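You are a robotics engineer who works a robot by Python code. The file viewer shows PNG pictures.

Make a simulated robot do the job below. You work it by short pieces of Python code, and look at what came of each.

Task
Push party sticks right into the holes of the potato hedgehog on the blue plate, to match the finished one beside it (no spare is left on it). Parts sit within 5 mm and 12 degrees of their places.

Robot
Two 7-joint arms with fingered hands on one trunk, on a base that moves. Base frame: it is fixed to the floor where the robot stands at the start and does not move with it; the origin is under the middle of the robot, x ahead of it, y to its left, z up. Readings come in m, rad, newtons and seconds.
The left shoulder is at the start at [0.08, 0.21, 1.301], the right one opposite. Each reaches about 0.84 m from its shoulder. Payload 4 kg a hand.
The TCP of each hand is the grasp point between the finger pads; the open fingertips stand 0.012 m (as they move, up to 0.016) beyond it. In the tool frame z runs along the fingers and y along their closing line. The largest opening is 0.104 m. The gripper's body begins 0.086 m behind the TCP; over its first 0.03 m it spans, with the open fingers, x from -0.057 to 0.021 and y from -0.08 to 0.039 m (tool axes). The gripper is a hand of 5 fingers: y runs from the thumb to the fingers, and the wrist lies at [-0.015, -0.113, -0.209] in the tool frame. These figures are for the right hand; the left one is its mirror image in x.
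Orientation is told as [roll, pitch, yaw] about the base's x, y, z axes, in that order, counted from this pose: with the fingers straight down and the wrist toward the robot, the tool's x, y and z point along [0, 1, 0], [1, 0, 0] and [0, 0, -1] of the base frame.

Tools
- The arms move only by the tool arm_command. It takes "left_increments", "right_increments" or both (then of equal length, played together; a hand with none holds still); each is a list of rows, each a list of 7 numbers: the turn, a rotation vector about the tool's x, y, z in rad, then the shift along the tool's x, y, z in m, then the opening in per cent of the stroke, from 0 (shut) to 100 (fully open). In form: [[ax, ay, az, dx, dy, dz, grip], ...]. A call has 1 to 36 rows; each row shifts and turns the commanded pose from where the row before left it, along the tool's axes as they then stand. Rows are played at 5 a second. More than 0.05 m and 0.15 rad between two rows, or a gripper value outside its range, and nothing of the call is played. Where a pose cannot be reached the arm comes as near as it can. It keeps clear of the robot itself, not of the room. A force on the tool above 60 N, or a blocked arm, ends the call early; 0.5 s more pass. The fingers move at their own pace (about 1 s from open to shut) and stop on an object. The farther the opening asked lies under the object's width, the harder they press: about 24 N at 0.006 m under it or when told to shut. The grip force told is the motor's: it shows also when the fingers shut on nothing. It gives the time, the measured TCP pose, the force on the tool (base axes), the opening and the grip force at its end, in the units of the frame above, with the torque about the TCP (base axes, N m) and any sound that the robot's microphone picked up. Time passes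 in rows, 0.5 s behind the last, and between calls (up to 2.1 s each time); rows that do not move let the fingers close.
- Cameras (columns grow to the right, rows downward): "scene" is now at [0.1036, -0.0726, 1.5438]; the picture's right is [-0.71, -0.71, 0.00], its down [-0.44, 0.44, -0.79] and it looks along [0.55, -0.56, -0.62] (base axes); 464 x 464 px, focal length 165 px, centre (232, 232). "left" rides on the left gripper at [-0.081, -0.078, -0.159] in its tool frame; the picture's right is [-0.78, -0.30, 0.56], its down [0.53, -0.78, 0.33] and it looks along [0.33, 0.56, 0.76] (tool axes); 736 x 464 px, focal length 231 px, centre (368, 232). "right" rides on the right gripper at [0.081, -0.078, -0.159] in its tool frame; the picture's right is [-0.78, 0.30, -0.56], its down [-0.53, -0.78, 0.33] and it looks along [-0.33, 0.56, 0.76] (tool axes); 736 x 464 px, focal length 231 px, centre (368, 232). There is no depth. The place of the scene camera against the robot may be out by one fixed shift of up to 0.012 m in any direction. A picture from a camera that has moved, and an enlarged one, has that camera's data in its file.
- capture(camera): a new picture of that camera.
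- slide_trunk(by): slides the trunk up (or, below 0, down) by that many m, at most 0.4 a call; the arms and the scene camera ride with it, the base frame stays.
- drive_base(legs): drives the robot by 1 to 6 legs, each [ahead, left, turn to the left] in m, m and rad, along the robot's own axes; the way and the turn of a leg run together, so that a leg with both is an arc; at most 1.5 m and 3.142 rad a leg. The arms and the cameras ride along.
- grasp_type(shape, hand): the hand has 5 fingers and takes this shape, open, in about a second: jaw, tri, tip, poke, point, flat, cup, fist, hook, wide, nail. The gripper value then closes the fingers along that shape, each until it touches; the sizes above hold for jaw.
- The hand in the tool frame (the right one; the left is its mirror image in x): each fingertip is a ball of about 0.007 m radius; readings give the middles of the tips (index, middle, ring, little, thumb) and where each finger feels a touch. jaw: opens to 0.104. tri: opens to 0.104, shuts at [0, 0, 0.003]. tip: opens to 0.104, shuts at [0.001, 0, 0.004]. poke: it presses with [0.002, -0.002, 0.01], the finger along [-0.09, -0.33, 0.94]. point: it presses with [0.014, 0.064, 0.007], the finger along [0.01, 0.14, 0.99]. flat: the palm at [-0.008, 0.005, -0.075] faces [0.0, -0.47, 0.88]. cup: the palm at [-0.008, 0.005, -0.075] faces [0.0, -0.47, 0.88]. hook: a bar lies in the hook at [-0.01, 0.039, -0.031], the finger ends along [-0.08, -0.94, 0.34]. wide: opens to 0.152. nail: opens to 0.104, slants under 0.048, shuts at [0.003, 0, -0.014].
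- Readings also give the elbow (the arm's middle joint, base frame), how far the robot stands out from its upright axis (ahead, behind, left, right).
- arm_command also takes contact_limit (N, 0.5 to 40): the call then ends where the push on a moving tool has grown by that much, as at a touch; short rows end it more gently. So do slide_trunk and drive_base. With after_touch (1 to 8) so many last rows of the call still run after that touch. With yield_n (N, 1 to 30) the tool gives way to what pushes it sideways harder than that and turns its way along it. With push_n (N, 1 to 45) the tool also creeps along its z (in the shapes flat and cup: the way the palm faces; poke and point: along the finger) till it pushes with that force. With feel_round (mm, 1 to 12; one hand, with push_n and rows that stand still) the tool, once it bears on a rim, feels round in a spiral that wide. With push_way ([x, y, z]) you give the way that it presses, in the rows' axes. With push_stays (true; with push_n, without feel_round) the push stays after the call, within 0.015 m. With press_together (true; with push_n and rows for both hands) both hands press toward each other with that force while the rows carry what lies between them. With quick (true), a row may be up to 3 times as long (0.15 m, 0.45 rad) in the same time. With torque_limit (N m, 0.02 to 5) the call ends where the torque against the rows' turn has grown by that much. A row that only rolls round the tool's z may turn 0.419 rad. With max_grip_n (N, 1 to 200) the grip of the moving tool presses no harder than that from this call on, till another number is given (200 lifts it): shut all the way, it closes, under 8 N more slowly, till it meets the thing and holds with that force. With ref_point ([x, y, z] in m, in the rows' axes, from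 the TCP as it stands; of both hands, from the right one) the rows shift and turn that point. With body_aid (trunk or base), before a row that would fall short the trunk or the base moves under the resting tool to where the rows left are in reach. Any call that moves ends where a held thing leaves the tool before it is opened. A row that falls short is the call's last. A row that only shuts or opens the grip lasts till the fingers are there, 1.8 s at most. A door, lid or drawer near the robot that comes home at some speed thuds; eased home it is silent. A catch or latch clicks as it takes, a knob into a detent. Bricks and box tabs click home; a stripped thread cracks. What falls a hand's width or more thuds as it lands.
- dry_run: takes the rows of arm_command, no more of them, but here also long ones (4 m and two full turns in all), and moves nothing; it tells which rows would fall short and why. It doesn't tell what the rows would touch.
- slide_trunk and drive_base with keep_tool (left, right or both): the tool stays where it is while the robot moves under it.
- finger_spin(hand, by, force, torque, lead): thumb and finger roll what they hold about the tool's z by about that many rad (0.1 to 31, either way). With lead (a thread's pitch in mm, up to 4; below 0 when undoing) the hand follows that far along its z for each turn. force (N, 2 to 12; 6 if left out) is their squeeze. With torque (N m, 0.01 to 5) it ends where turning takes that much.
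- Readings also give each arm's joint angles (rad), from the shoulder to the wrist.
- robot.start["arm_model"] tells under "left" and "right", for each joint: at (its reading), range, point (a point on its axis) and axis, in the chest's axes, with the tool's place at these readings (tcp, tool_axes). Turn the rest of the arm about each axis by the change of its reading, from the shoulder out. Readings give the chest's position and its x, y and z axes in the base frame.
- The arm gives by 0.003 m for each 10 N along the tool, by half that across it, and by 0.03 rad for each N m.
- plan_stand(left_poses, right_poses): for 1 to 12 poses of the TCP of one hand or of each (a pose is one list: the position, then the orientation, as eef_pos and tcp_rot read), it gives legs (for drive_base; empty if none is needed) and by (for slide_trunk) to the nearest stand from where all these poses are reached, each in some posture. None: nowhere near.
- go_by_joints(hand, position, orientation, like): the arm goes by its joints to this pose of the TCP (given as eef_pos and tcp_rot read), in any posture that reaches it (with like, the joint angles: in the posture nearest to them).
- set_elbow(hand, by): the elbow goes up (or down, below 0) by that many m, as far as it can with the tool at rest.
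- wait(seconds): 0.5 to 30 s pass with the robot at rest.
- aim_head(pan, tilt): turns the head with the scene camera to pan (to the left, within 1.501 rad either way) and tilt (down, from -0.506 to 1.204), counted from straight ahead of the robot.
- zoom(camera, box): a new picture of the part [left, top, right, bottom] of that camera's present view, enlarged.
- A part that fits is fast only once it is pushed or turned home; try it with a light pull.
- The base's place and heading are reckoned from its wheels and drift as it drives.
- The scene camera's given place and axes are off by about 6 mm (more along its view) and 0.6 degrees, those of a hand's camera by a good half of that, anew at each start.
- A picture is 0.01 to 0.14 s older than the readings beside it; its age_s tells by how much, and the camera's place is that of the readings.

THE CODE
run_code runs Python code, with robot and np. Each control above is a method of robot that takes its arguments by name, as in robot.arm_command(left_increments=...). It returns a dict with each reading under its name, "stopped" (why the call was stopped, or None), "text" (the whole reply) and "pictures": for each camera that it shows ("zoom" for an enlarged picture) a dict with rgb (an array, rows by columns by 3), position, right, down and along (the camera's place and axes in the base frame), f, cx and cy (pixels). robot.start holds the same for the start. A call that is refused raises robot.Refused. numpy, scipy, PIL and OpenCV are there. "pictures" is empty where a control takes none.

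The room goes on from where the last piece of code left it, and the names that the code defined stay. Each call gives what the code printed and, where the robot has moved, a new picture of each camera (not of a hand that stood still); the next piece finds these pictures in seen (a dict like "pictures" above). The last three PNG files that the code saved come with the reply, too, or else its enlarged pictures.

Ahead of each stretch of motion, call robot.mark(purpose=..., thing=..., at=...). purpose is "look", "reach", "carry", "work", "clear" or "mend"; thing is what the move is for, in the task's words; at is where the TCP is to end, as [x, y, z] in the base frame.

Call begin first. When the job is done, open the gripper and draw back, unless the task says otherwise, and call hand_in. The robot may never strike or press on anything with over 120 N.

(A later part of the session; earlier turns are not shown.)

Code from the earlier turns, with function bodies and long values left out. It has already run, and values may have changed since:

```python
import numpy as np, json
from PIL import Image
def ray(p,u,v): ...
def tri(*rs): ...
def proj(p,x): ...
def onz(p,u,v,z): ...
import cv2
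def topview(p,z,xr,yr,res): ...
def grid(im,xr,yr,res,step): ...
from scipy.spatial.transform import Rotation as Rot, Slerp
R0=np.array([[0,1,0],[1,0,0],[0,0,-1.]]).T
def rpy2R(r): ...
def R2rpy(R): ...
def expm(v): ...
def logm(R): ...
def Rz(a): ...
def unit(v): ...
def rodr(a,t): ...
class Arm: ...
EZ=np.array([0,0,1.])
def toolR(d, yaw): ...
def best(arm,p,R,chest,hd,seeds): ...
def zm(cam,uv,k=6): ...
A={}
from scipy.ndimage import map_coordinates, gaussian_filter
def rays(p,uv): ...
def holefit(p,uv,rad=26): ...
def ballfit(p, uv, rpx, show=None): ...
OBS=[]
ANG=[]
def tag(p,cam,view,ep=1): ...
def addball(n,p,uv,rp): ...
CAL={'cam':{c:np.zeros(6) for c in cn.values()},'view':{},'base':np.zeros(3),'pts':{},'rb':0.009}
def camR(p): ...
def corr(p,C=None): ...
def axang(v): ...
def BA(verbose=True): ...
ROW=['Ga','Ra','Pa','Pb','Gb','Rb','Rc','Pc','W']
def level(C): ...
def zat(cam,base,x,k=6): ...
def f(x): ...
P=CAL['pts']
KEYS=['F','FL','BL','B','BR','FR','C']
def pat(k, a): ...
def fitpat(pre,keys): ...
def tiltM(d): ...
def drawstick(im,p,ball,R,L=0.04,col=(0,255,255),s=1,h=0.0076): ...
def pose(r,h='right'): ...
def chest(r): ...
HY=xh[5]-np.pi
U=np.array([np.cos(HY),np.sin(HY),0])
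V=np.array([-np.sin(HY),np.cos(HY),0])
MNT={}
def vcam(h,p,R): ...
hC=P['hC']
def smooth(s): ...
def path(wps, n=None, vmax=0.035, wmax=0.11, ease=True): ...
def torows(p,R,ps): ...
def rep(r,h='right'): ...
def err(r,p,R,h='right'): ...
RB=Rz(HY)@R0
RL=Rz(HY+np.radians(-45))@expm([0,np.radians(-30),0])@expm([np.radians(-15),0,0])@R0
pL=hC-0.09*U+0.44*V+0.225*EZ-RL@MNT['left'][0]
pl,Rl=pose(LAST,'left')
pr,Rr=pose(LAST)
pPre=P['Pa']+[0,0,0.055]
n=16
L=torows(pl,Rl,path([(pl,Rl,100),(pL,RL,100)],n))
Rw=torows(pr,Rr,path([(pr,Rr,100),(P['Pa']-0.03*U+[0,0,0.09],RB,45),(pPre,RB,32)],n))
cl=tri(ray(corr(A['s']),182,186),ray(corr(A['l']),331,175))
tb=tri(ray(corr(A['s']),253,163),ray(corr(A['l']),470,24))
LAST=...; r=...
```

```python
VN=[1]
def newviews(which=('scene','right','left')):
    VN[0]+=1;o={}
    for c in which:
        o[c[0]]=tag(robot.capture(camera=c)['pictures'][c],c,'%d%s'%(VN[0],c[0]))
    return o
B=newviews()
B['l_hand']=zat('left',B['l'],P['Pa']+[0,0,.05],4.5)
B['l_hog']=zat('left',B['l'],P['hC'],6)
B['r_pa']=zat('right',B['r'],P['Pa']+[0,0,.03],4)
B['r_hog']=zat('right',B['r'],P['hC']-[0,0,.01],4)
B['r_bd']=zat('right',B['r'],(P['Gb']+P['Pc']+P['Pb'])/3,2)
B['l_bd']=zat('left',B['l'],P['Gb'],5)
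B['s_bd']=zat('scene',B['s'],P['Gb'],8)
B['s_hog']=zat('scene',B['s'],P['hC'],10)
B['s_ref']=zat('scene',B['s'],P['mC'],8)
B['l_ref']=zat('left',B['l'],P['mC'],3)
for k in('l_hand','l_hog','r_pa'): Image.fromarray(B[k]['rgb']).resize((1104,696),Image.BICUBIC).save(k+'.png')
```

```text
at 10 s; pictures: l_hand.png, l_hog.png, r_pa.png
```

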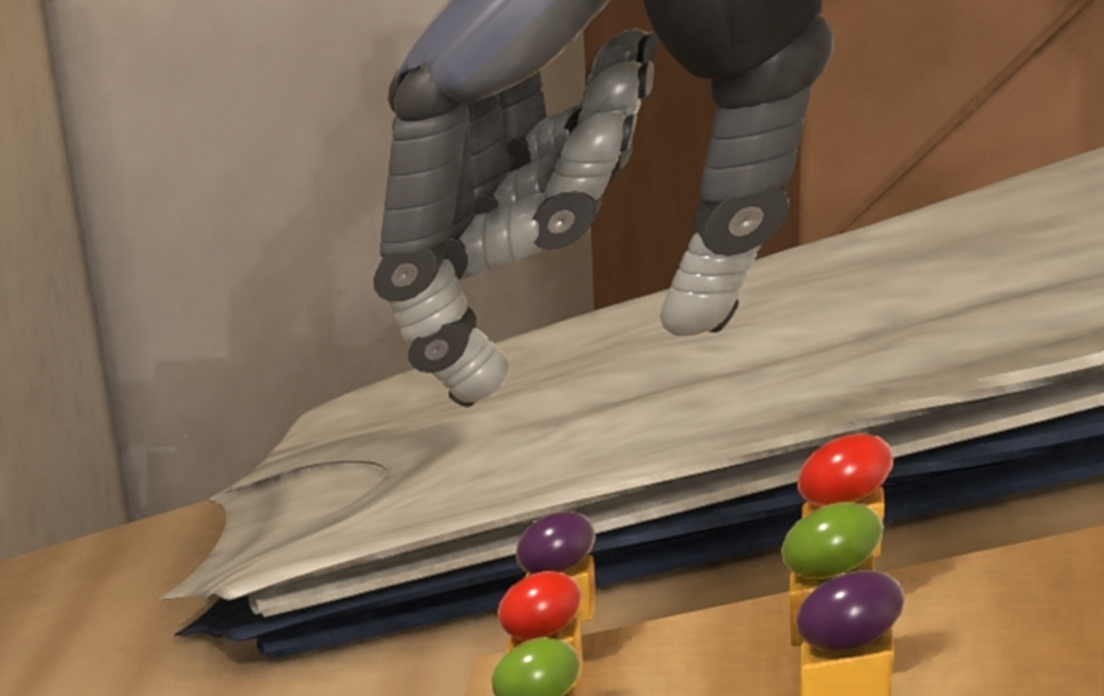

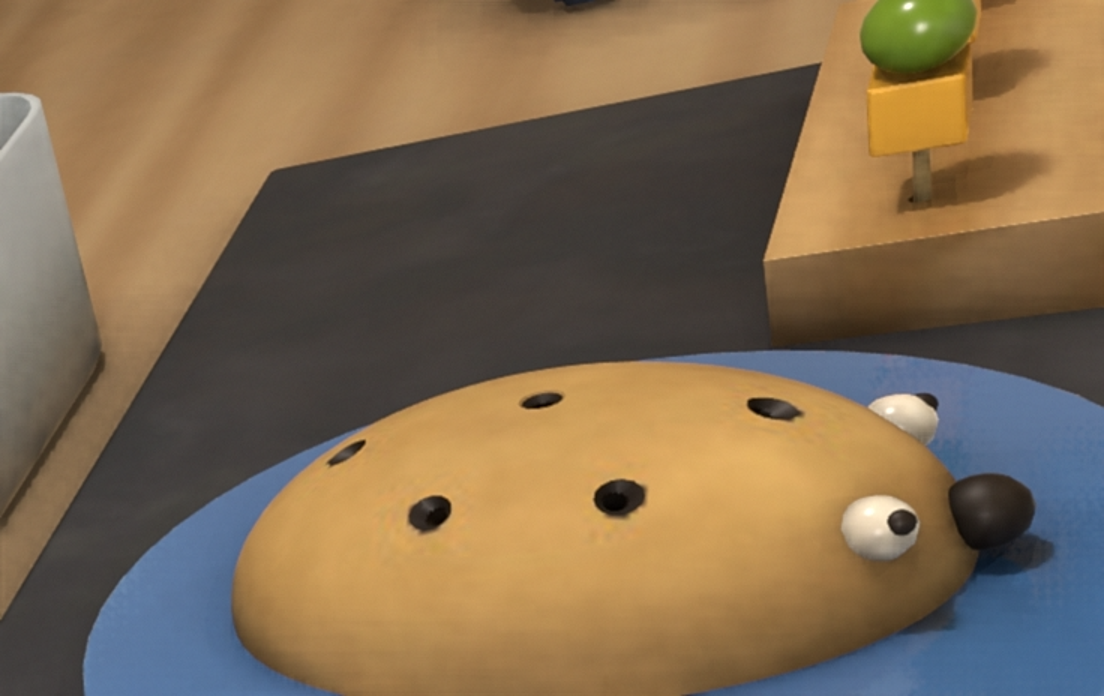

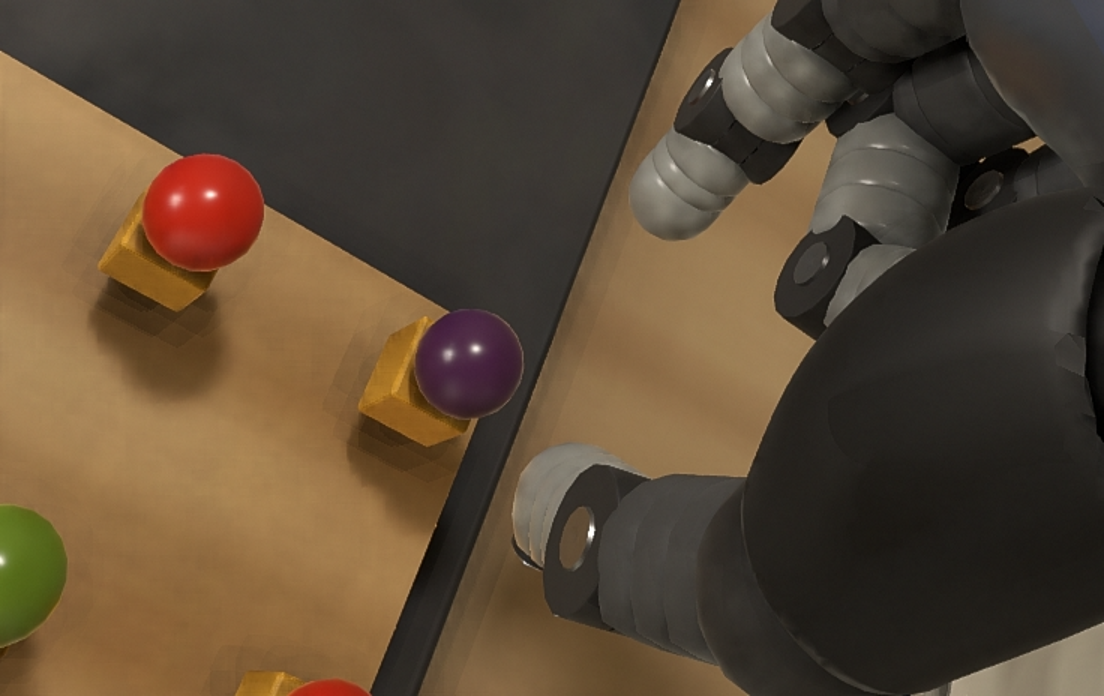

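```python
def inview(p,uv,m=0):
    H,W=p['rgb'].shape[:2];return m<uv[0]<W-m and m<uv[1]<H-m
def autoballs(p,names,minok=0.7,add=True):
    c=corr(p)
    for n in names:
        x=CAL['pts'][n];uv=proj(c,x);d=x-c['position'];dist=np.linalg.norm(d);ca=d@c['along']/dist
        rp=p['f']*0.009/dist/ca
        if ca<0.2 or not inview(p,uv,rp/ca): continue
        q,al,ok=ballfit(p,uv,rp)
        good=ok>minok and abs(np.sin(al)*dist-0.009)<0.0008
        print(p['view'],n,(q-uv).round(1),'r %.4f ok %.2f'%(np.sin(al)*dist,ok),'' if good else 'skip')
        if good and add: OBS.append((n,p,q));ANG.append((n,p,al))
def autoholes(p,keys,rad=30,add=True,off=(0,0)):
    c=corr(p)
    for k in keys:
        uv=proj(c,CAL['pts']['h'+k])+off
        if not inview(p,uv,12): continue
        im=p['rgb'].astype(float);g=gaussian_filter(im[...,0]-im[...,2],2);u,v=int(uv[0]),int(uv[1]);w=rad//2
        sub=g[max(v-w,0):v+w,max(u-w,0):u+w];j=np.unravel_index(sub.argmin(),sub.shape)
        q,e=holefit(p,(j[1]+max(u-w,0),j[0]+max(v-w,0)),rad)
        print(p['view'],k,q.round(1),(q-uv).round(1),e)
        if add and e is not None: OBS.append(('h'+k,p,q))
autoballs(B['r_bd'],['Ga','Ra','Pb','Gb','Rb','Rc','Pc','W'])
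autoballs(B['r_pa'],['Pa'])
autoballs(B['s_bd'],ROW)
autoballs(B['l_bd'],['Ga','Pb','Rc','Pa','Rb','W'])
autoballs(B['s_ref'],['m'+k for k in KEYS]);autoballs(B['l_ref'],['m'+k for k in KEYS])
autoholes(B['l_hog'],['C','F','FR','BR'],36);autoholes(B['r_hog'],['C','F','FL','BL','FR'],36);autoholes(B['s_hog'],['C','F','FL','FR','BR'],16)
sd=BA()
def rect(p,o,ex,ey,xr,yr,res,step=0.01):
    xs=np.arange(xr[0],xr[1],res);ys=np.arange(yr[0],yr[1],res);X,Y=np.meshgrid(xs,ys)
    uv=proj(corr(p),o+X[...,None]*ex+Y[...,None]*ey).astype(np.float32)
    im=cv2.remap(p['rgb'],uv[...,0]-.5,uv[...,1]-.5,cv2.INTER_CUBIC);g=im.copy()
    for x in np.arange(np.ceil(xr[0]/step),xr[1]/step)*step:
        c=int(round((x-xr[0])/res));cv2.line(g,(c,0),(c,g.shape[0]),(0,255,255),1);cv2.putText(im,'%d'%round(x*1000),(c+2,12),0,.4,(255,255,255),1)
    for y in np.arange(np.ceil(yr[0]/step),yr[1]/step)*step:
        c=int(round((y-yr[0])/res));cv2.line(g,(0,c),(g.shape[1],c),(0,255,255),1);cv2.putText(im,'%d'%round(y*1000),(2,c-2),0,.4,(255,255,255),1)
    return cv2.addWeighted(im,.75,g,.25,0)
pr,Rr=pose(LAST)
Image.fromarray(rect(B['l_hand'],pr-0.011*Rr[:,0],-Rr[:,1],Rr[:,2],(-.07,.07),(-.07,.04),.00015)).save('hand.png')
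```

```text
2r Ra [ 2.8 -5.2] r 0.0090 ok 0.86 
2r Pb [ 5.4 -7.8] r 0.0089 ok 0.92 
2r Gb [ 3.9 -7.7] r 0.0089 ok 0.93 
2r Rb [ 3.2 -6.4] r 0.0091 ok 0.79 
2r Rc [  9.6 -12.3] r 0.0090 ok 0.97 
2r Pc [  5.4 -10.1] r 0.0091 ok 0.98 
2r W [  3.8 -10.8] r 0.0094 ok 1.00 
2r Pa [ 4.5 -9.8] r 0.0093 ok 0.69 skip
2s Ga [-0.2  0. ] r 0.0095 ok 0.80 
2s Ra [ 0.1 -0.5] r 0.0091 ok 0.88 
2s Pa [0.3 0.2] r 0.0088 ok 0.87 
2s Pb [0.  0.6] r 0.0089 ok 0.96 
2s Gb [0.1 0.3] r 0.0090 ok 0.89 
2s Rb [0.1 0.2] r 0.0086 ok 0.88 
2s Rc [0.1 0.7] r 0.0089 ok 0.88 
2s Pc [0.1 0.9] r 0.0090 ok 0.82 
2s W [ 0.1 -0.1] r 0.0096 ok 1.00 
2l Ga [3.3 6.3] r 0.0080 ok 0.72 skip
2l Pb [-8.8  8. ] r 0.0088 ok 0.64 skip
2l Rc [ 5.8 -9.4] r 0.0080 ok 0.78 skip
2l Pa [-1.5  3.8] r 0.0087 ok 0.78 
2l Rb [1.6 3.8] r 0.0088 ok 0.67 skip
2l W [-2.3 10.8] r 0.0099 ok 0.76 skip
2s mF [-0.6  0.5] r 0.0088 ok 1.00 
2s mFL [-1.3  0.1] r 0.0089 ok 0.88 
2s mBL [-0.6  0.1] r 0.0086 ok 0.96 
2s mB [-0.9  0.8] r 0.0089 ok 0.83 
2s mBR [-0.5  2.5] r 0.0090 ok 0.96 
2s mFR [-1.4 -5.4] r 0.0091 ok 0.88 
2s mC [-0.6  0.8] r 0.0093 ok 0.81 
2l mB [4.  1.1] r 0.0104 ok 0.59 skip
2l mBR [-7.1  3.8] r 0.0110 ok 0.57 skip
2l mFR [15.3 -7.9] r 0.0090 ok 0.48 skip
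2l mC [ 5.3 15.1] r 0.0096 ok 0.60 skip
2l C [348.6 227.2] [-20.6  -4.8] (50.8, 88.7)
2l F [543.  245.1] [20.9  9.9] (28.6, 90.2)
2l FR [402. 285.] [-18.7  -9.3] None
2l BR [304. 289.] [  9.2 -17.9] None
2r C [368.1 191.9] [12.5 -4.7] (24.9, 46.6)
2r F [217.1 303.4] [15.1 -6.8] (42.2, 56.0)
2r FL [446.7 337.6] [10.8 -6.3] (36.0, 49.8)
2r BL [556.4 265.6] [ 8.3 -5.4] (27.2, 43.3)
2r FR [123.6 141.9] [-27.5 -30.8] (54.3, 90.6)
2s C [228.9 235.1] [-0.5  0.3] (11.4, 14.3)
2s F [249.5 304. ] [-0.4  0.5] (16.2, 18.6)
2s FL [289.5 259.9] [-0.4  0.2] (10.6, 16.4)
2s FR [184.7 282.7] [-0.4  0.4] (14.3, 16.5)
2s BR [167.6 231.8] [-0.6  0.5] (10.5, 16.3)
cost 161.10705162818257 n 131 rb 0.009093962672424545 base [ 0.0125 -0.0052 -0.0033]
scene [-0.0022  0.0016  0.0005  0.0009 -0.0073  0.0003] [0.0026 0.0024 0.0026 0.0024 0.0029 0.0025]
right [-0.0004  0.0014 -0.0017  0.0012 -0.0043  0.0005] [0.0013 0.0015 0.0015 0.0021 0.0019 0.0024]
left [-0.0005 -0.0007 -0.0015  0.0016  0.0011 -0.0045] [0.0015 0.0013 0.0016 0.0021 0.0024 0.0023]
0l [ 0.0001 -0.0002 -0.      0.0009  0.0004 -0.0004]
0r [-0.0001 -0.0001 -0.0001  0.0006 -0.0007  0.0001]
0s [ 0.      0.0002 -0.0006  0.0002 -0.0002 -0.0002]
1l [-0.0001 -0.     -0.0001 -0.0002 -0.0003 -0.001 ]
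1r [ 0.0001 -0.0004  0.0002 -0.0001  0.0003 -0.0005]
1s [-0.0002 -0.0001  0.0002  0.      0.0001  0.0004]
2l [-0.      0.0001  0.0001 -0.0003  0.0002  0.0002]
2r [-0.      0.0005 -0.0002 -0.0002 -0.0006  0.0005]
2s [ 0.     -0.      0.0004 -0.0001 -0.0005 -0.0002]
Ga [ 0.882  -0.7002  0.8994] [0.0014 0.0013 0.0017] maxres 0.0004
Gb [ 0.809  -0.7251  0.8988] [0.0014 0.0013 0.0017] maxres 0.0010
Pa [ 0.8427 -0.7966  0.8992] [0.0015 0.0014 0.0018] maxres 0.0003
Pb [ 0.8275 -0.6763  0.899 ] [0.0014 0.0012 0.0017] maxres 0.0002
Pc [ 0.7541 -0.7014  0.8993] [0.0015 0.0013 0.0017] maxres 0.0002
Ra [ 0.8639 -0.7494  0.8995] [0.0014 0.0013 0.0017] maxres 0.0003
Rb [ 0.7845 -0.7737  0.8994] [0.0015 0.0014 0.0018] maxres 0.0006
Rc [ 0.7732 -0.6523  0.8991] [0.0014 0.0013 0.0017] maxres 0.0002
W [ 0.7335 -0.7486  0.8993] [0.0015 0.0013 0.0017] maxres 0.0003
hB [ 1.0081 -0.6135  0.8837] [0.0016 0.0013 0.0019] maxres 0.0001
hBL [ 0.9801 -0.6289  0.8823] [0.0015 0.0013 0.0018] maxres 0.0001
hBR [ 1.0005 -0.5826  0.8823] [0.0015 0.0013 0.0019] maxres 0.0001
hC [ 0.9765 -0.5997  0.8906] [0.0014 0.0013 0.0017] maxres 0.0058
hF [ 0.9446 -0.5856  0.8836] [0.0014 0.0013 0.0017] maxres 0.0050
hFL [ 0.9524 -0.6166  0.8824] [0.0014 0.0013 0.0017] maxres 0.0003
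hFR [ 0.9723 -0.5702  0.8831] [0.0015 0.0013 0.0018] maxres 0.0049
mB [ 0.9109 -0.413   0.9167] [0.0014 0.0014 0.0018] maxres 0.0003
mBL [ 0.8838 -0.3661  0.9159] [0.0015 0.0015 0.0018] maxres 0.0003
mBR [ 0.965  -0.4021  0.9156] [0.0015 0.0015 0.0018] maxres 0.0009
mC [ 0.9341 -0.3606  0.9313] [0.0015 0.0016 0.0018] maxres 0.0003
mF [ 0.958  -0.3082  0.9161] [0.0015 0.0017 0.0019] maxres 0.0005
mFL [ 0.9043 -0.3196  0.916 ] [0.0015 0.0016 0.0018] maxres 0.0003
mFR [ 0.9858 -0.3552  0.9161] [0.0017 0.0016 0.0019] maxres 0.0015
nose [ 0.9188 -0.5742  0.8586] [0.0014 0.0013 0.0018] maxres 0.0002
at 10 s; pictures: hand.png
```

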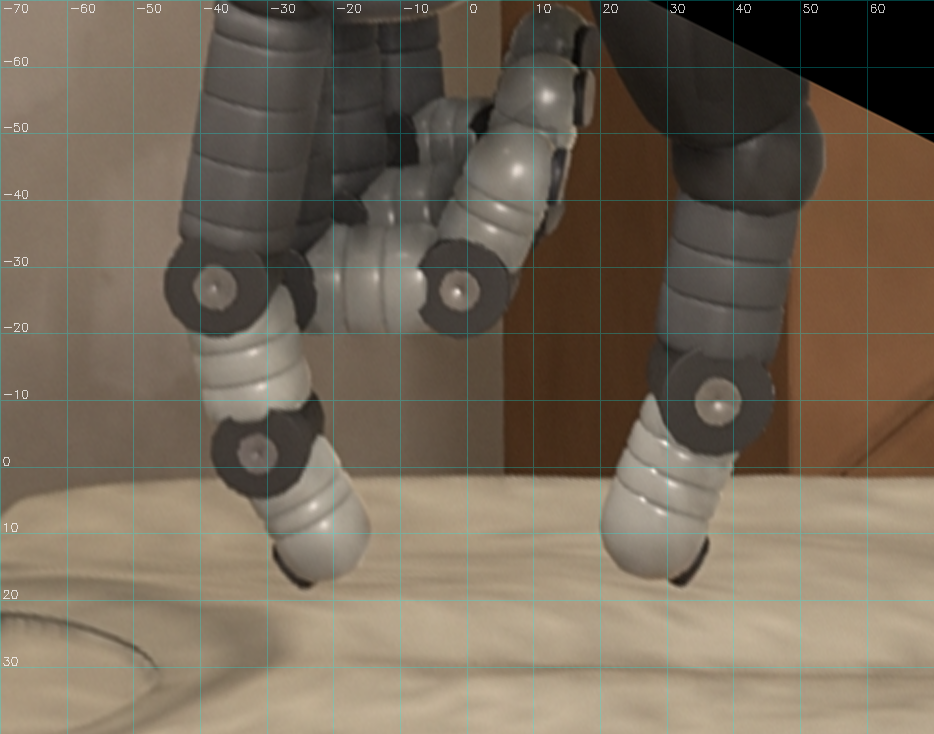

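```python
def overlay(p,names,s=1.5):
    im=cv2.resize(p['rgb'],None,fx=s,fy=s,interpolation=cv2.INTER_CUBIC);c=corr(p)
    for n in names:
        q=proj(c,CAL['pts'][n])*s
        if np.abs(q).max()<5000: cv2.drawMarker(im,tuple(q.astype(int)),(0,255,255),0,12,1);cv2.putText(im,n,tuple(q.astype(int)+6),0,.4,(255,255,255),1)
    return im
OBS[:]=[o for o in OBS if not(o[1]['view']=='2l' or (o[1]['view']=='2r' and o[0]=='hFR'))]
ANG[:]=[o for o in ANG if o[1]['view']!='2l']
for k in('l_hog','l_bd','l_ref'): Image.fromarray(overlay(B[k],list(CAL['pts']))).save(k+'.png')
print({k:v for k,v in B['l'].items() if k!='rgb'});print({k:v for k,v in B['l_hog'].items() if k!='rgb'})
```

```text
{'position': array([ 1.0687, -0.1608,  1.1175]), 'right': array([-0.8661, -0.2427, -0.437 ]), 'down': array([ 0.2374,  0.5698, -0.7867]), 'along': array([ 0.44  , -0.7851, -0.4359]), 'f': 231.3, 'cx': 368.0, 'cy': 232.0, 'age_s': 0.102, 'cam': 'left', 'view': '2l', 'ep': 1, '_R': array([[-0.8661,  0.2374,  0.44  ],
       [-0.2427,  0.5698, -0.7851],
       [-0.4371, -0.7867, -0.4359]])}
{'position': array([ 1.0687, -0.1608,  1.1175]), 'right': array([-0.8661, -0.2427, -0.437 ]), 'down': array([ 0.2374,  0.5698, -0.7867]), 'along': array([ 0.44  , -0.7851, -0.4359]), 'f': 1376.0, 'cx': -604.6, 'cy': 547.3, 'age_s': 0.102, 'cam': 'left', 'view': '2l', 'ep': 1, '_R': array([[-0.8661,  0.2374,  0.44  ],
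       [-0.2427,  0.5698, -0.7851],
       [-0.4371, -0.7867, -0.4359]])}
at 10 s; pictures: l_hog.png, l_bd.png, l_ref.png
```

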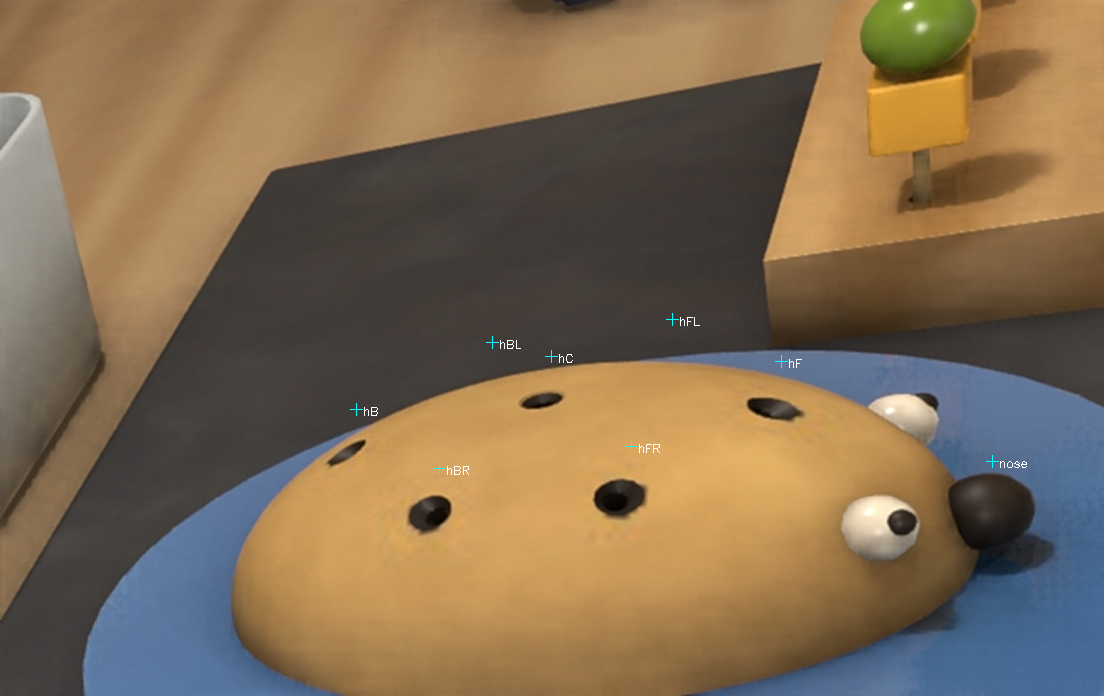

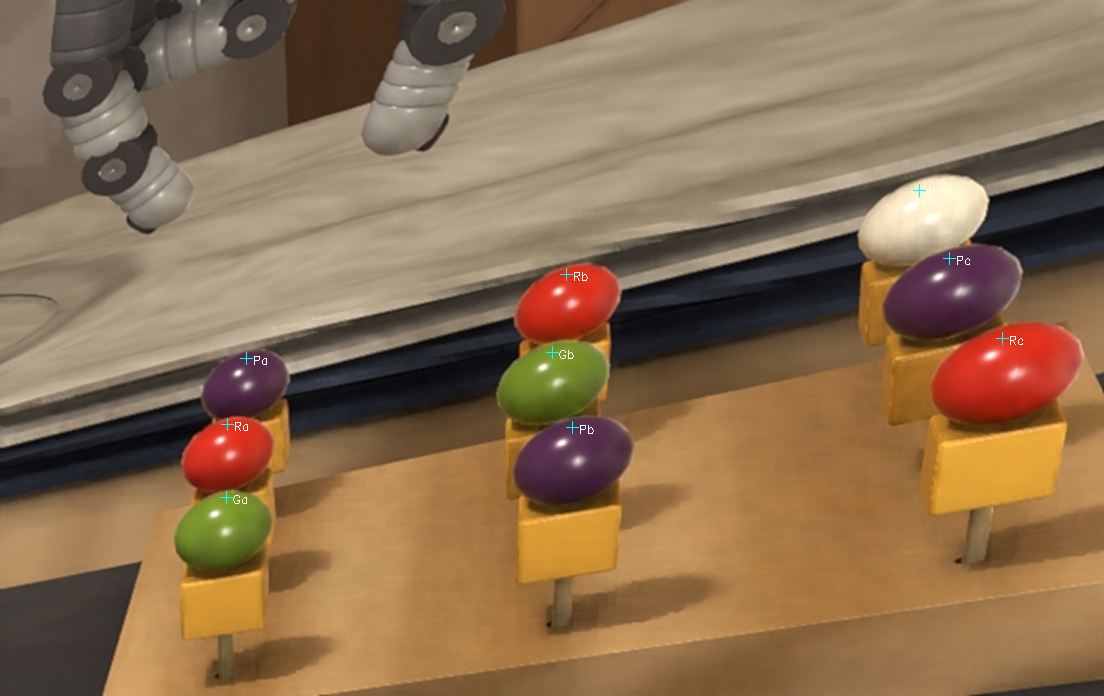

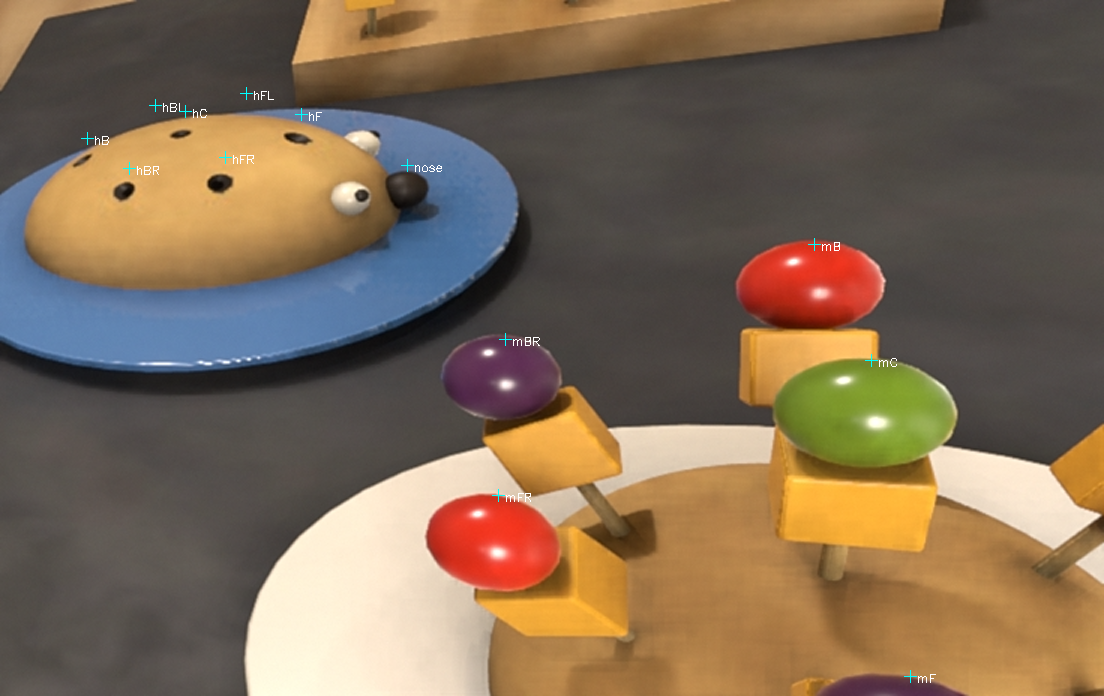

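```python
for n,uv in dict(C=(542,400),F=(775,408),FR=(619,497),BR=(429,513),B=(346,453)).items():
    c,e=holefit(B['l_hog'],np.array(uv)/1.5,30)
    if n=='B': c=np.array(uv)/1.5
    OBS.append(('h'+n,B['l_hog'],c));print(n,c*1.5,e)
for n,uv,rp in [('Ga',(223,531),27),('Pb',(573,461),30),('Rc',(1006,373),34),('Pa',(245,384),24),('Rb',(567,303),27),('Ra',(227,454),26),('Gb',(553,382),28),('Pc',(952,292),32)]: addball(n,B['l_bd'],np.array(uv)/1.5,rp)
for n,uv,rp in [('mB',(810,284),30),('mBR',(501,377),29),('mFR',(492,542),33),('mC',(865,412),37)]: addball(n,B['l_ref'],np.array(uv)/1.5,rp)
addball('Pa',B['r_pa'],np.array((469,363))/1.5,36);addball('Ga',B['r_bd'],proj(corr(B['r_bd']),CAL['pts']['Ga']),20)
sd=BA()
pr,Rr=pose(LAST);ft=np.array(LAST['right_fingertips'])
for k in('r_pa','l_hand'):
    p=B[k];im=cv2.resize(p['rgb'],None,fx=1.5,fy=1.5,interpolation=cv2.INTER_CUBIC);c=corr(p)
    for t in ft[[0,1,4]]:
        x=pr+Rr@t;d=unit(x-c['position']);e1=unit(np.cross(d,EZ));e2=np.cross(d,e1);th=np.linspace(0,6.29,40)
        q=proj(c,x+0.007*(np.outer(np.cos(th),e1)+np.outer(np.sin(th),e2)))*1.5
        cv2.polylines(im,[q.astype(np.int32)],True,(0,255,255),1)
    Image.fromarray(im).save(k+'.png')
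```

```text
C [542.1792 400.6085] (9.3, 26.5)
F [773.807  409.0515] (10.9, 32.3)
FR [619.6825 498.3022] (24.8, 34.4)
BR [429.5357 514.3098] (22.3, 30.4)
B [346. 453.] (5.0, 21.1)
Ga 2l [148.9114 353.6037] 0.01536 0.9
Pb 2l [381.625  306.5377] 0.01514 0.94
Rc 2l [669.7238 249.506 ] 0.01489 0.98
Pa 2l [163.2388 257.183 ] 0.01271 0.64
Rb 2l [378.2281 202.1582] 0.01291 0.83
Ra 2l [150.6349 302.1847] 0.01422 0.93
Gb 2l [368.3613 254.7549] 0.01472 0.76
Pc 2l [635.3985 197.9185] 0.01494 0.7
mB 2l [538.8239 189.9726] 0.02623 1.0
mBR 2l [333.4194 251.443 ] 0.02904 0.82
mFR 2l [327.7852 361.9784] 0.03159 0.96
mC 2l [574.6369 275.3876] 0.03116 0.98
Pa 2r [313.2694 242.5939] 0.03824 0.74
Ga 2r [409.9704  12.9571] 0.04004 0.79
cost 118.09900539058575 n 146 rb 0.009216435463251427 base [ 0.0075 -0.0019 -0.0032]
scene [-0.0054  0.0007  0.0005  0.0007 -0.0062  0.0019] [0.0024 0.0023 0.0025 0.0023 0.0027 0.0022]
right [-0.0011  0.0005  0.0027  0.001  -0.0038  0.0022] [0.0011 0.0015 0.0015 0.002  0.0018 0.002 ]
left [-0.0006 -0.0026  0.0027  0.0034 -0.     -0.0034] [0.0014 0.0011 0.0014 0.0018 0.002  0.002 ]
0l [ 0.0001 -0.0002 -0.      0.0006  0.0007 -0.0004]
0r [-0.0001 -0.0001 -0.0001  0.0007 -0.0007  0.0004]
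0s [ 0.      0.0002 -0.0007  0.0002  0.     -0.0005]
1l [-0.0002  0.0002  0.0001 -0.0003  0.0007 -0.0003]
1r [-0.     -0.0001 -0.0003 -0.0006 -0.0006 -0.0006]
1s [-0.0004 -0.      0.0002  0.      0.0001  0.0006]
2l [ 0.0001 -0.0003  0.      0.0006 -0.0014 -0.0001]
2r [0.     0.0002 0.0005 0.0001 0.0003 0.0007]
2s [-0.0001 -0.0001  0.0005 -0.0002 -0.0006 -0.    ]
Ga [ 0.886  -0.7027  0.8933] [0.0013 0.001  0.0015] maxres 0.0003
Gb [ 0.8124 -0.7275  0.8931] [0.0013 0.0011 0.0015] maxres 0.0011
Pa [ 0.8462 -0.8     0.8933] [0.0013 0.0012 0.0015] maxres 0.0005
Pb [ 0.8311 -0.6783  0.8933] [0.0013 0.0011 0.0015] maxres 0.0002
Pc [ 0.757  -0.7035  0.8933] [0.0014 0.0011 0.0015] maxres 0.0009
Ra [ 0.8678 -0.7522  0.8937] [0.0013 0.0011 0.0015] maxres 0.0004
Rb [ 0.7876 -0.7765  0.8935] [0.0014 0.0012 0.0015] maxres 0.0005
Rc [ 0.7764 -0.654   0.8933] [0.0014 0.0011 0.0015] maxres 0.0002
W [ 0.7361 -0.7511  0.8934] [0.0015 0.0012 0.0015] maxres 0.0002
hB [ 1.014  -0.6155  0.8773] [0.0012 0.001  0.0015] maxres 0.0002
hBL [ 0.9854 -0.6307  0.8764] [0.0012 0.001  0.0015] maxres 0.0001
hBR [ 1.0062 -0.5841  0.876 ] [0.0012 0.001  0.0015] maxres 0.0001
hC [ 0.9818 -0.6012  0.8846] [0.0012 0.001  0.0014] maxres 0.0001
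hF [ 0.9497 -0.587   0.8775] [0.0012 0.001  0.0014] maxres 0.0002
hFL [ 0.9574 -0.6183  0.8764] [0.0012 0.001  0.0015] maxres 0.0003
hFR [ 0.9782 -0.5718  0.8761] [0.0012 0.001  0.0014] maxres 0.0002
mB [ 0.9161 -0.4127  0.9111] [0.0012 0.0011 0.0014] maxres 0.0003
mBL [ 0.8887 -0.3652  0.9101] [0.0013 0.0012 0.0014] maxres 0.0003
mBR [ 0.9702 -0.4017  0.9102] [0.0012 0.0011 0.0014] maxres 0.0008
mC [ 0.9398 -0.3597  0.9255] [0.0012 0.0011 0.0014] maxres 0.0004
mF [ 0.9639 -0.3068  0.9103] [0.0013 0.0012 0.0015] maxres 0.0004
mFL [ 0.9095 -0.3183  0.9102] [0.0013 0.0012 0.0015] maxres 0.0003
mFR [ 0.9914 -0.354   0.9106] [0.0012 0.0011 0.0014] maxres 0.0013
nose [ 0.9237 -0.5755  0.8521] [0.0013 0.001  0.0015] maxres 0.0001
at 10 s; pictures: r_pa.png, l_hand.png
```

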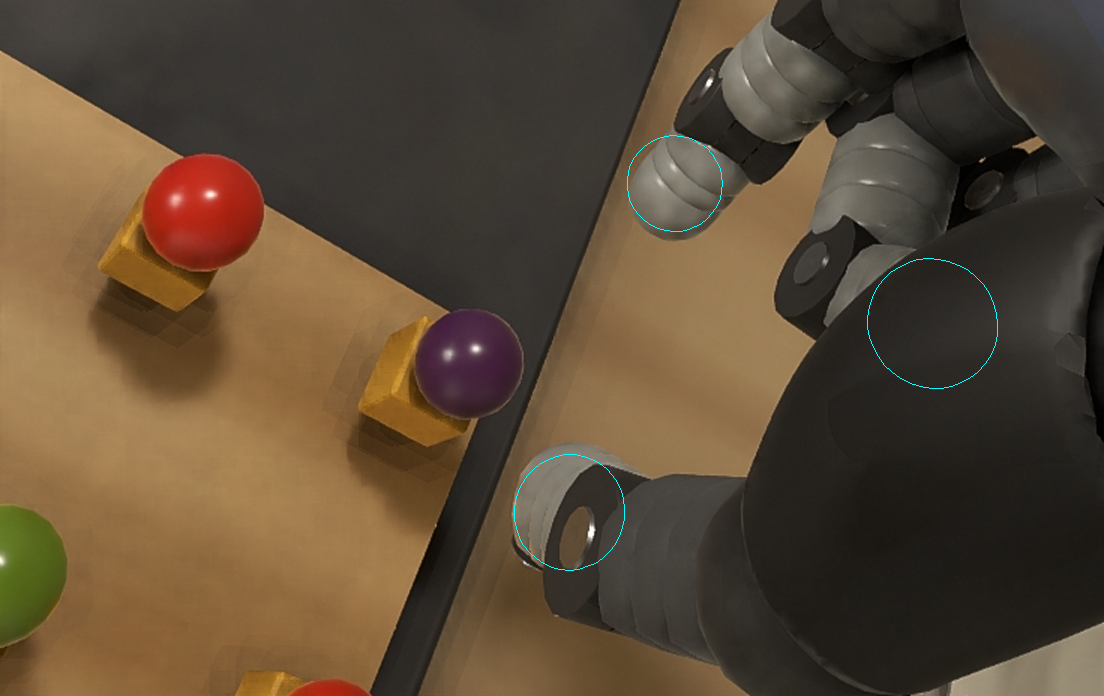

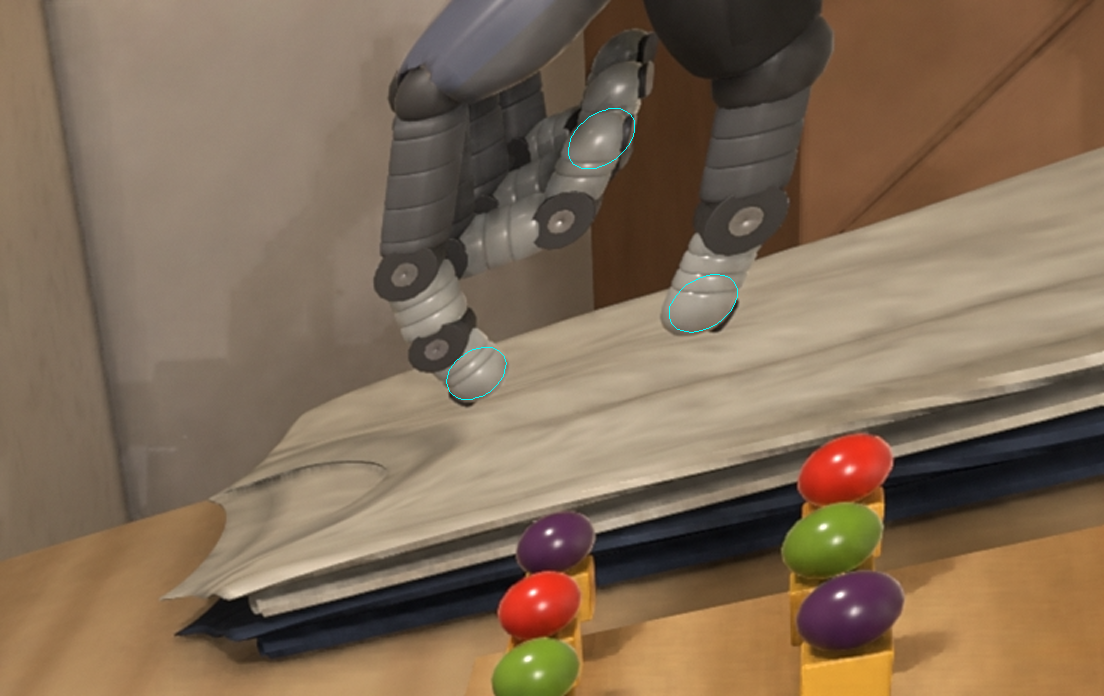

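```python
PIN=np.array([0.0007,-0.0003,0.004])
def graspP(n,R): return CAL['pts'][n]-[0,0,0.0155]-R@PIN
pg=graspP('Pa',RB)
robot.mark(purpose='reach',thing='purple party stick',at=pg.round(4).tolist())
pr,Rr=pose(LAST)
rows=torows(pr,Rr,path([(pr,Rr,32),(pg+[0,0,0.04],RB,31),(pg,RB,30)],7))
r=robot.arm_command(right_increments=rows);LAST=r;rep(r);err(r,pg,RB);print(r['right_fingertips'])
C_=newviews(('right','left'))
C_['r_z']=zat('right',C_['r'],pg,5);C_['l_z']=zat('left',C_['l'],pg+[0,0,.01],6)
```

```text
t 12.3 stopped None right [0.8484, -0.8003, 0.8817] [0.002, 0.002, -0.423] F [0.3, 0.9, 0.2] T [0.01, 0.0, 0.0] w 0.0306 gf 0.1 q [0.719, 0.326, -0.105, 1.456, 0.382, -1.232, -0.586]
err tool axes mm [1.3 1.8 0.1] deg [0.11 0.11 0.36]
[[0.0003, 0.0229, 0.004], [-0.0087, -0.0046, -0.0467], [-0.025, -0.0077, -0.0559], [-0.036, -0.0081, -0.0625], [-0.0004, -0.0243, 0.0028]]
at 12 s; pictures: scene, right, 048_zoom.png, 049_zoom.png
```

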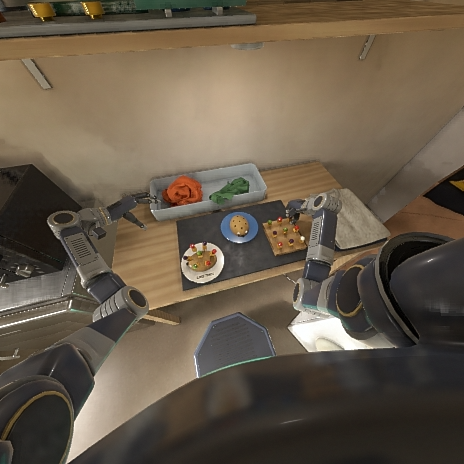

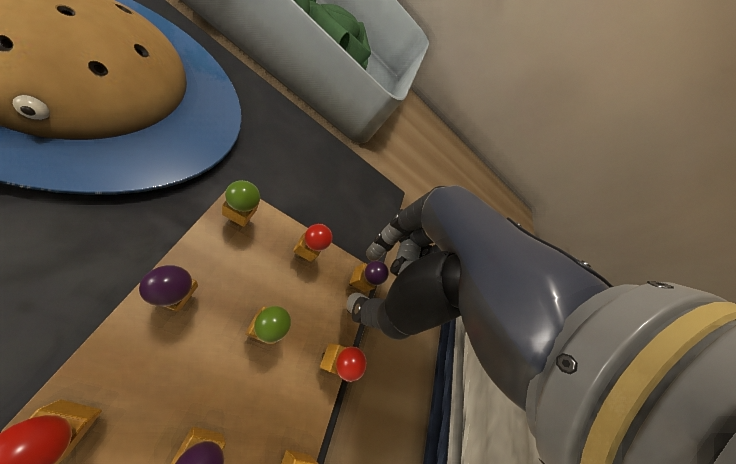

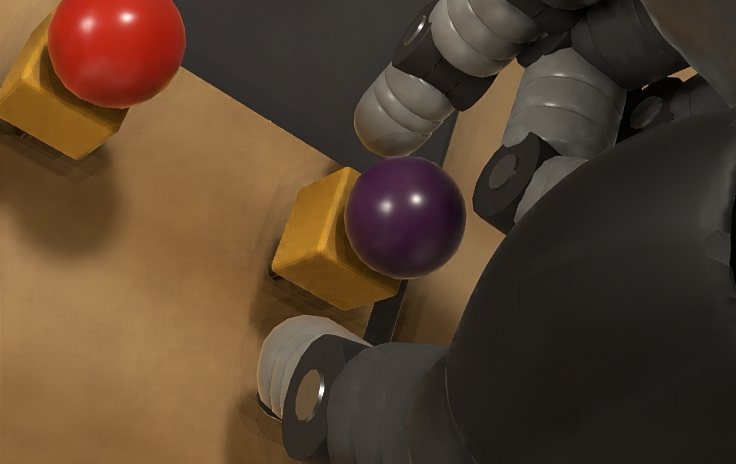

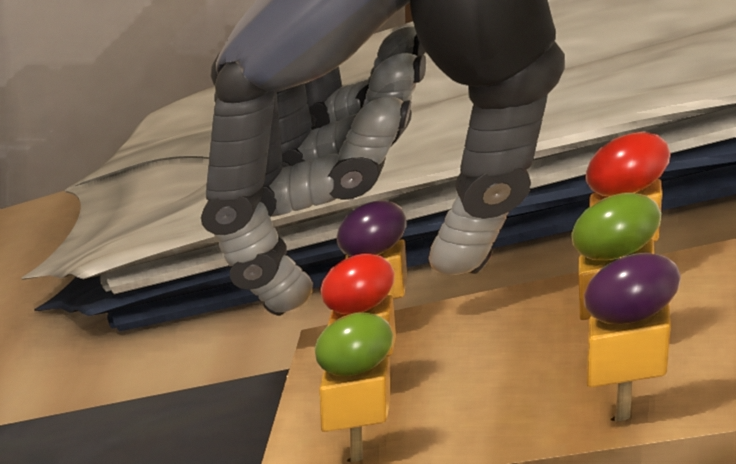

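```python
C_['r_bd']=zat('right',C_['r'],(CAL['pts']['Gb']+CAL['pts']['Ga']+CAL['pts']['Ra']+CAL['pts']['Pb'])/4,2)
C_['r_hog']=zat('right',C_['r'],CAL['pts']['hFL'],3)
autoballs(C_['r_z'],['Pa']);autoballs(C_['r_bd'],['Ga','Ra','Pb','Gb','Rb'])
autoholes(C_['r_hog'],['C','FL','BL'],40)
sd=BA(False);print(CAL['cam'],CAL['view']['3r'],CAL['view']['2r'],CAL['pts']['Pa'])
def truepose(p,r):
    # tool pose implied by the adjusted right camera view
    pr,Rr=pose(r);c=corr(p);C0=dict(CAL);C0['view']={};c0=corr(p,C0)
    M=lambda c:np.array([c['right'],c['down'],c['along']]).T
    dR=M(c)@M(c0).T
    return c['position']+dR@(pr-c0['position']),dR@Rr
pt,Rt=truepose(C_['r'],LAST);print('ball in tool mm',Rt.T@(CAL['pts']['Pa']-pt)*1000, 'true-read',Rt.T@(pt-pose(LAST)[0])*1000)
im=cv2.resize(C_['r_z']['rgb'],None,fx=2,fy=2,interpolation=cv2.INTER_CUBIC)
drawstick(im,corr(C_['r_z']),CAL['pts']['Pa'],Rz(HY),s=2);Image.fromarray(im).save('o.png')
```

```text
3r Pa [ 0.1 -0.7] r 0.0095 ok 0.76 
3r Ga [-2.4 -2.7] r 0.0096 ok 0.90 
3r Ra [-0.9 -0.8] r 0.0094 ok 0.73 
3r Pb [-5.9 -0.2] r 0.0094 ok 0.93 
3r Gb [-2.4  0.7] r 0.0093 ok 0.84 
3r C [197.5  32.6] [-10.7 -10.8] (24.5, 59.1)
3r FL [293.4 205.2] [-9.1 -8.4] (38.5, 64.5)
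3r BL [423.1 151.8] [-6.9 -8.1] (26.0, 54.5)
{'scene': array([-0.0054,  0.0006,  0.0018,  0.0008, -0.0065,  0.0017]), 'right': array([-0.0014,  0.0001,  0.0035,  0.0014, -0.0037,  0.0021]), 'left': array([-0.0005, -0.0028,  0.0032,  0.0035, -0.0002, -0.0034])} [-0.0001  0.0002  0.0007 -0.0002  0.0004 -0.0006] [ 0.      0.0001 -0.      0.0001 -0.0003  0.0011] [ 0.8467 -0.7994  0.8937]
ball in tool mm [  0.5215  -2.1469 -12.6407] true-read [-0.3534  0.2237  0.6193]
at 12 s; pictures: o.png
```

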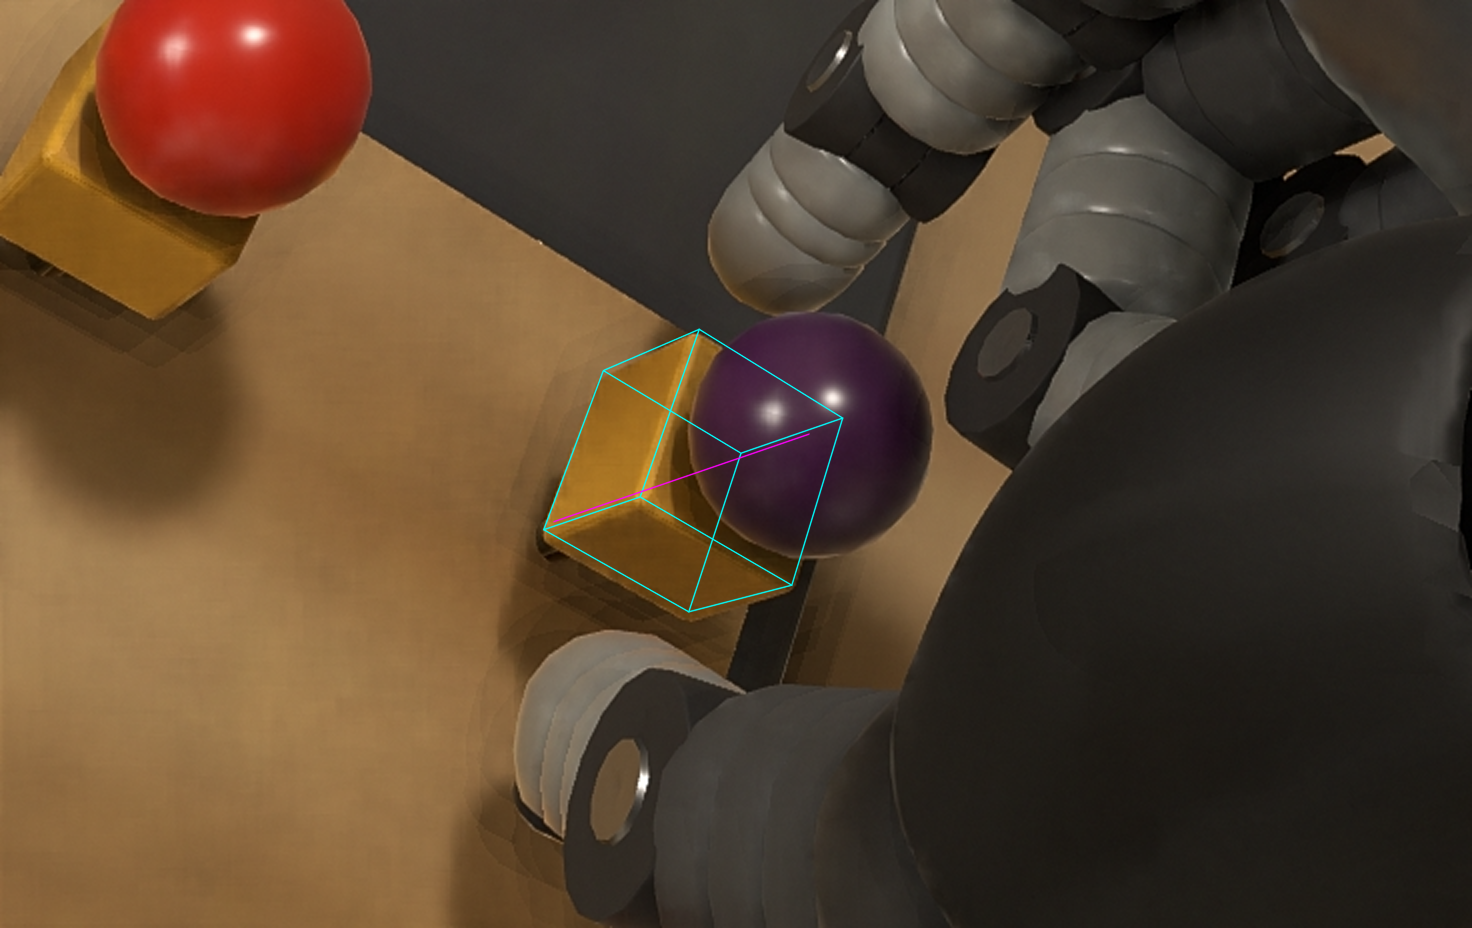

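```python
def apply(p,R,rows):
    for w in rows: p=p+R@np.array(w[3:6]);R=R@expm(w[:3])
    return p,R
CMD=list(apply(pPre,RB,rows));GRIP=[30.]
def send(rows,**kw):
    global LAST
    r=robot.arm_command(right_increments=[[float(x) for x in w] for w in rows],**kw);LAST=r
    CMD[:]=apply(CMD[0],CMD[1],rows);GRIP[0]=rows[-1][6];rep(r)
    if r['stopped'] or any(k in kw for k in('push_n','yield_n')): print(r['text'])
    err(r,*CMD)
    for k in r:
        if 'touch' in k or 'sound' in k or 'mean' in k: print(k,r[k])
    return r
def go(wps,n=None,tail=[],**kw):
    pk={k:kw.pop(k) for k in('vmax','wmax','ease') if k in kw}
    return send(torows(CMD[0],CMD[1],path([(CMD[0],CMD[1],GRIP[0])]+wps,n,**pk))+tail,**kw)
robot.mark(purpose='reach',thing='purple party stick',at=(pose(LAST)[0]-0.002*U).round(4).tolist())
r=send([[0,0,0,0,-0.002,0,22],[0,0,0,0,0,0,0],[0,0,0,0,0,0,0]],max_grip_n=12)
print(r['text'])
D=newviews(('right','left'))
D['r_z']=zat('right',D['r'],pg,5);D['l_z']=zat('left',D['l'],pg+[0,0,.01],6)
```

```text
t 14.3 stopped None right [0.8446, -0.7993, 0.8809] [0.001, 0.002, -0.423] F [-0.4, 0.0, 0.2] T [-0.01, 0.02, 0.01] w 0.013 gf 12.2 q [0.723, 0.318, -0.103, 1.464, 0.384, -1.236, -0.592]
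err tool axes mm [ 0.3 -2.3  0.4] deg [0.06 0.06 0.2 ]
left_mean force [0.18, -0.5, 0.43]
right_mean force [0.13, -0.13, 0.06]
right_touch [[0.0007, 0.0076, 0.0037], None, None, None, [-0.0002, -0.0082, 0.0033]]
time: 14.3
left_eef_pos: [1.1609, -0.2926, 1.0065]
left_tcp_rot: [-0.264, -0.521, -1.197]
left_force: [-0.2, -0.4, 0.0]
left_mean force: [0.18, -0.5, 0.43]
left_ft_torque: [-0.01, -0.03, -0.01]
left_width: 0.1036
left_finger_force: 0.1
left_shape: jaw
left_fingertips: [[-0.0062, 0.0583, 0.0037], [0.0107, 0.0591, 0.004], [0.0285, 0.0599, 0.0], [0.0432, 0.0568, -0.0192], [0.0007, -0.0596, 0.0024]]
left_joint angles: [0.166, 0.663, 0.304, 1.101, 0.998, -1.559, -1.141]
left_elbow: [0.8599, -0.1049, 1.0504]
right_eef_pos: [0.8446, -0.7993, 0.8809]
right_tcp_rot: [0.001, 0.002, -0.423]
right_force: [-0.4, 0.0, 0.2]
right_mean force: [0.13, -0.13, 0.06]
right_ft_torque: [-0.01, 0.02, 0.01]
right_width: 0.013
right_finger_force: 12.2
right_shape: tip
right_fingertips: [[0.0012, 0.0121, 0.0046], [-0.0092, -0.0036, -0.0548], [-0.0239, -0.0074, -0.0628], [-0.0362, -0.0085, -0.0679], [0.0, -0.0127, 0.0015]]
right_touch: [[0.0007, 0.0076, 0.0037], -, -, -, [-0.0002, -0.0082, 0.0033]]
right_joint angles: [0.723, 0.318, -0.103, 1.464, 0.384, -1.236, -0.592]
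right_elbow: [0.572, -0.5239, 1.0102]
right joints allow a turn about the tool's z of: [3.142, -2.094]
trunk travel left (down, up): [-0.676, 0.164]
robot x, y, heading: [0.5416, -0.2362, -0.373]
stands out: [0.673, 0.27, 0.417, 0.483]
chest position: [0.5463, -0.234, 1.3004]
chest axes: [[0.9317, -0.3633, -0.0026], [0.3633, 0.9317, 0.0003], [0.0023, -0.0013, 1.0]]
head pan, tilt: [-0.3, 1.0]
at 14 s; pictures: scene, right, 056_zoom.png, 057_zoom.png
```

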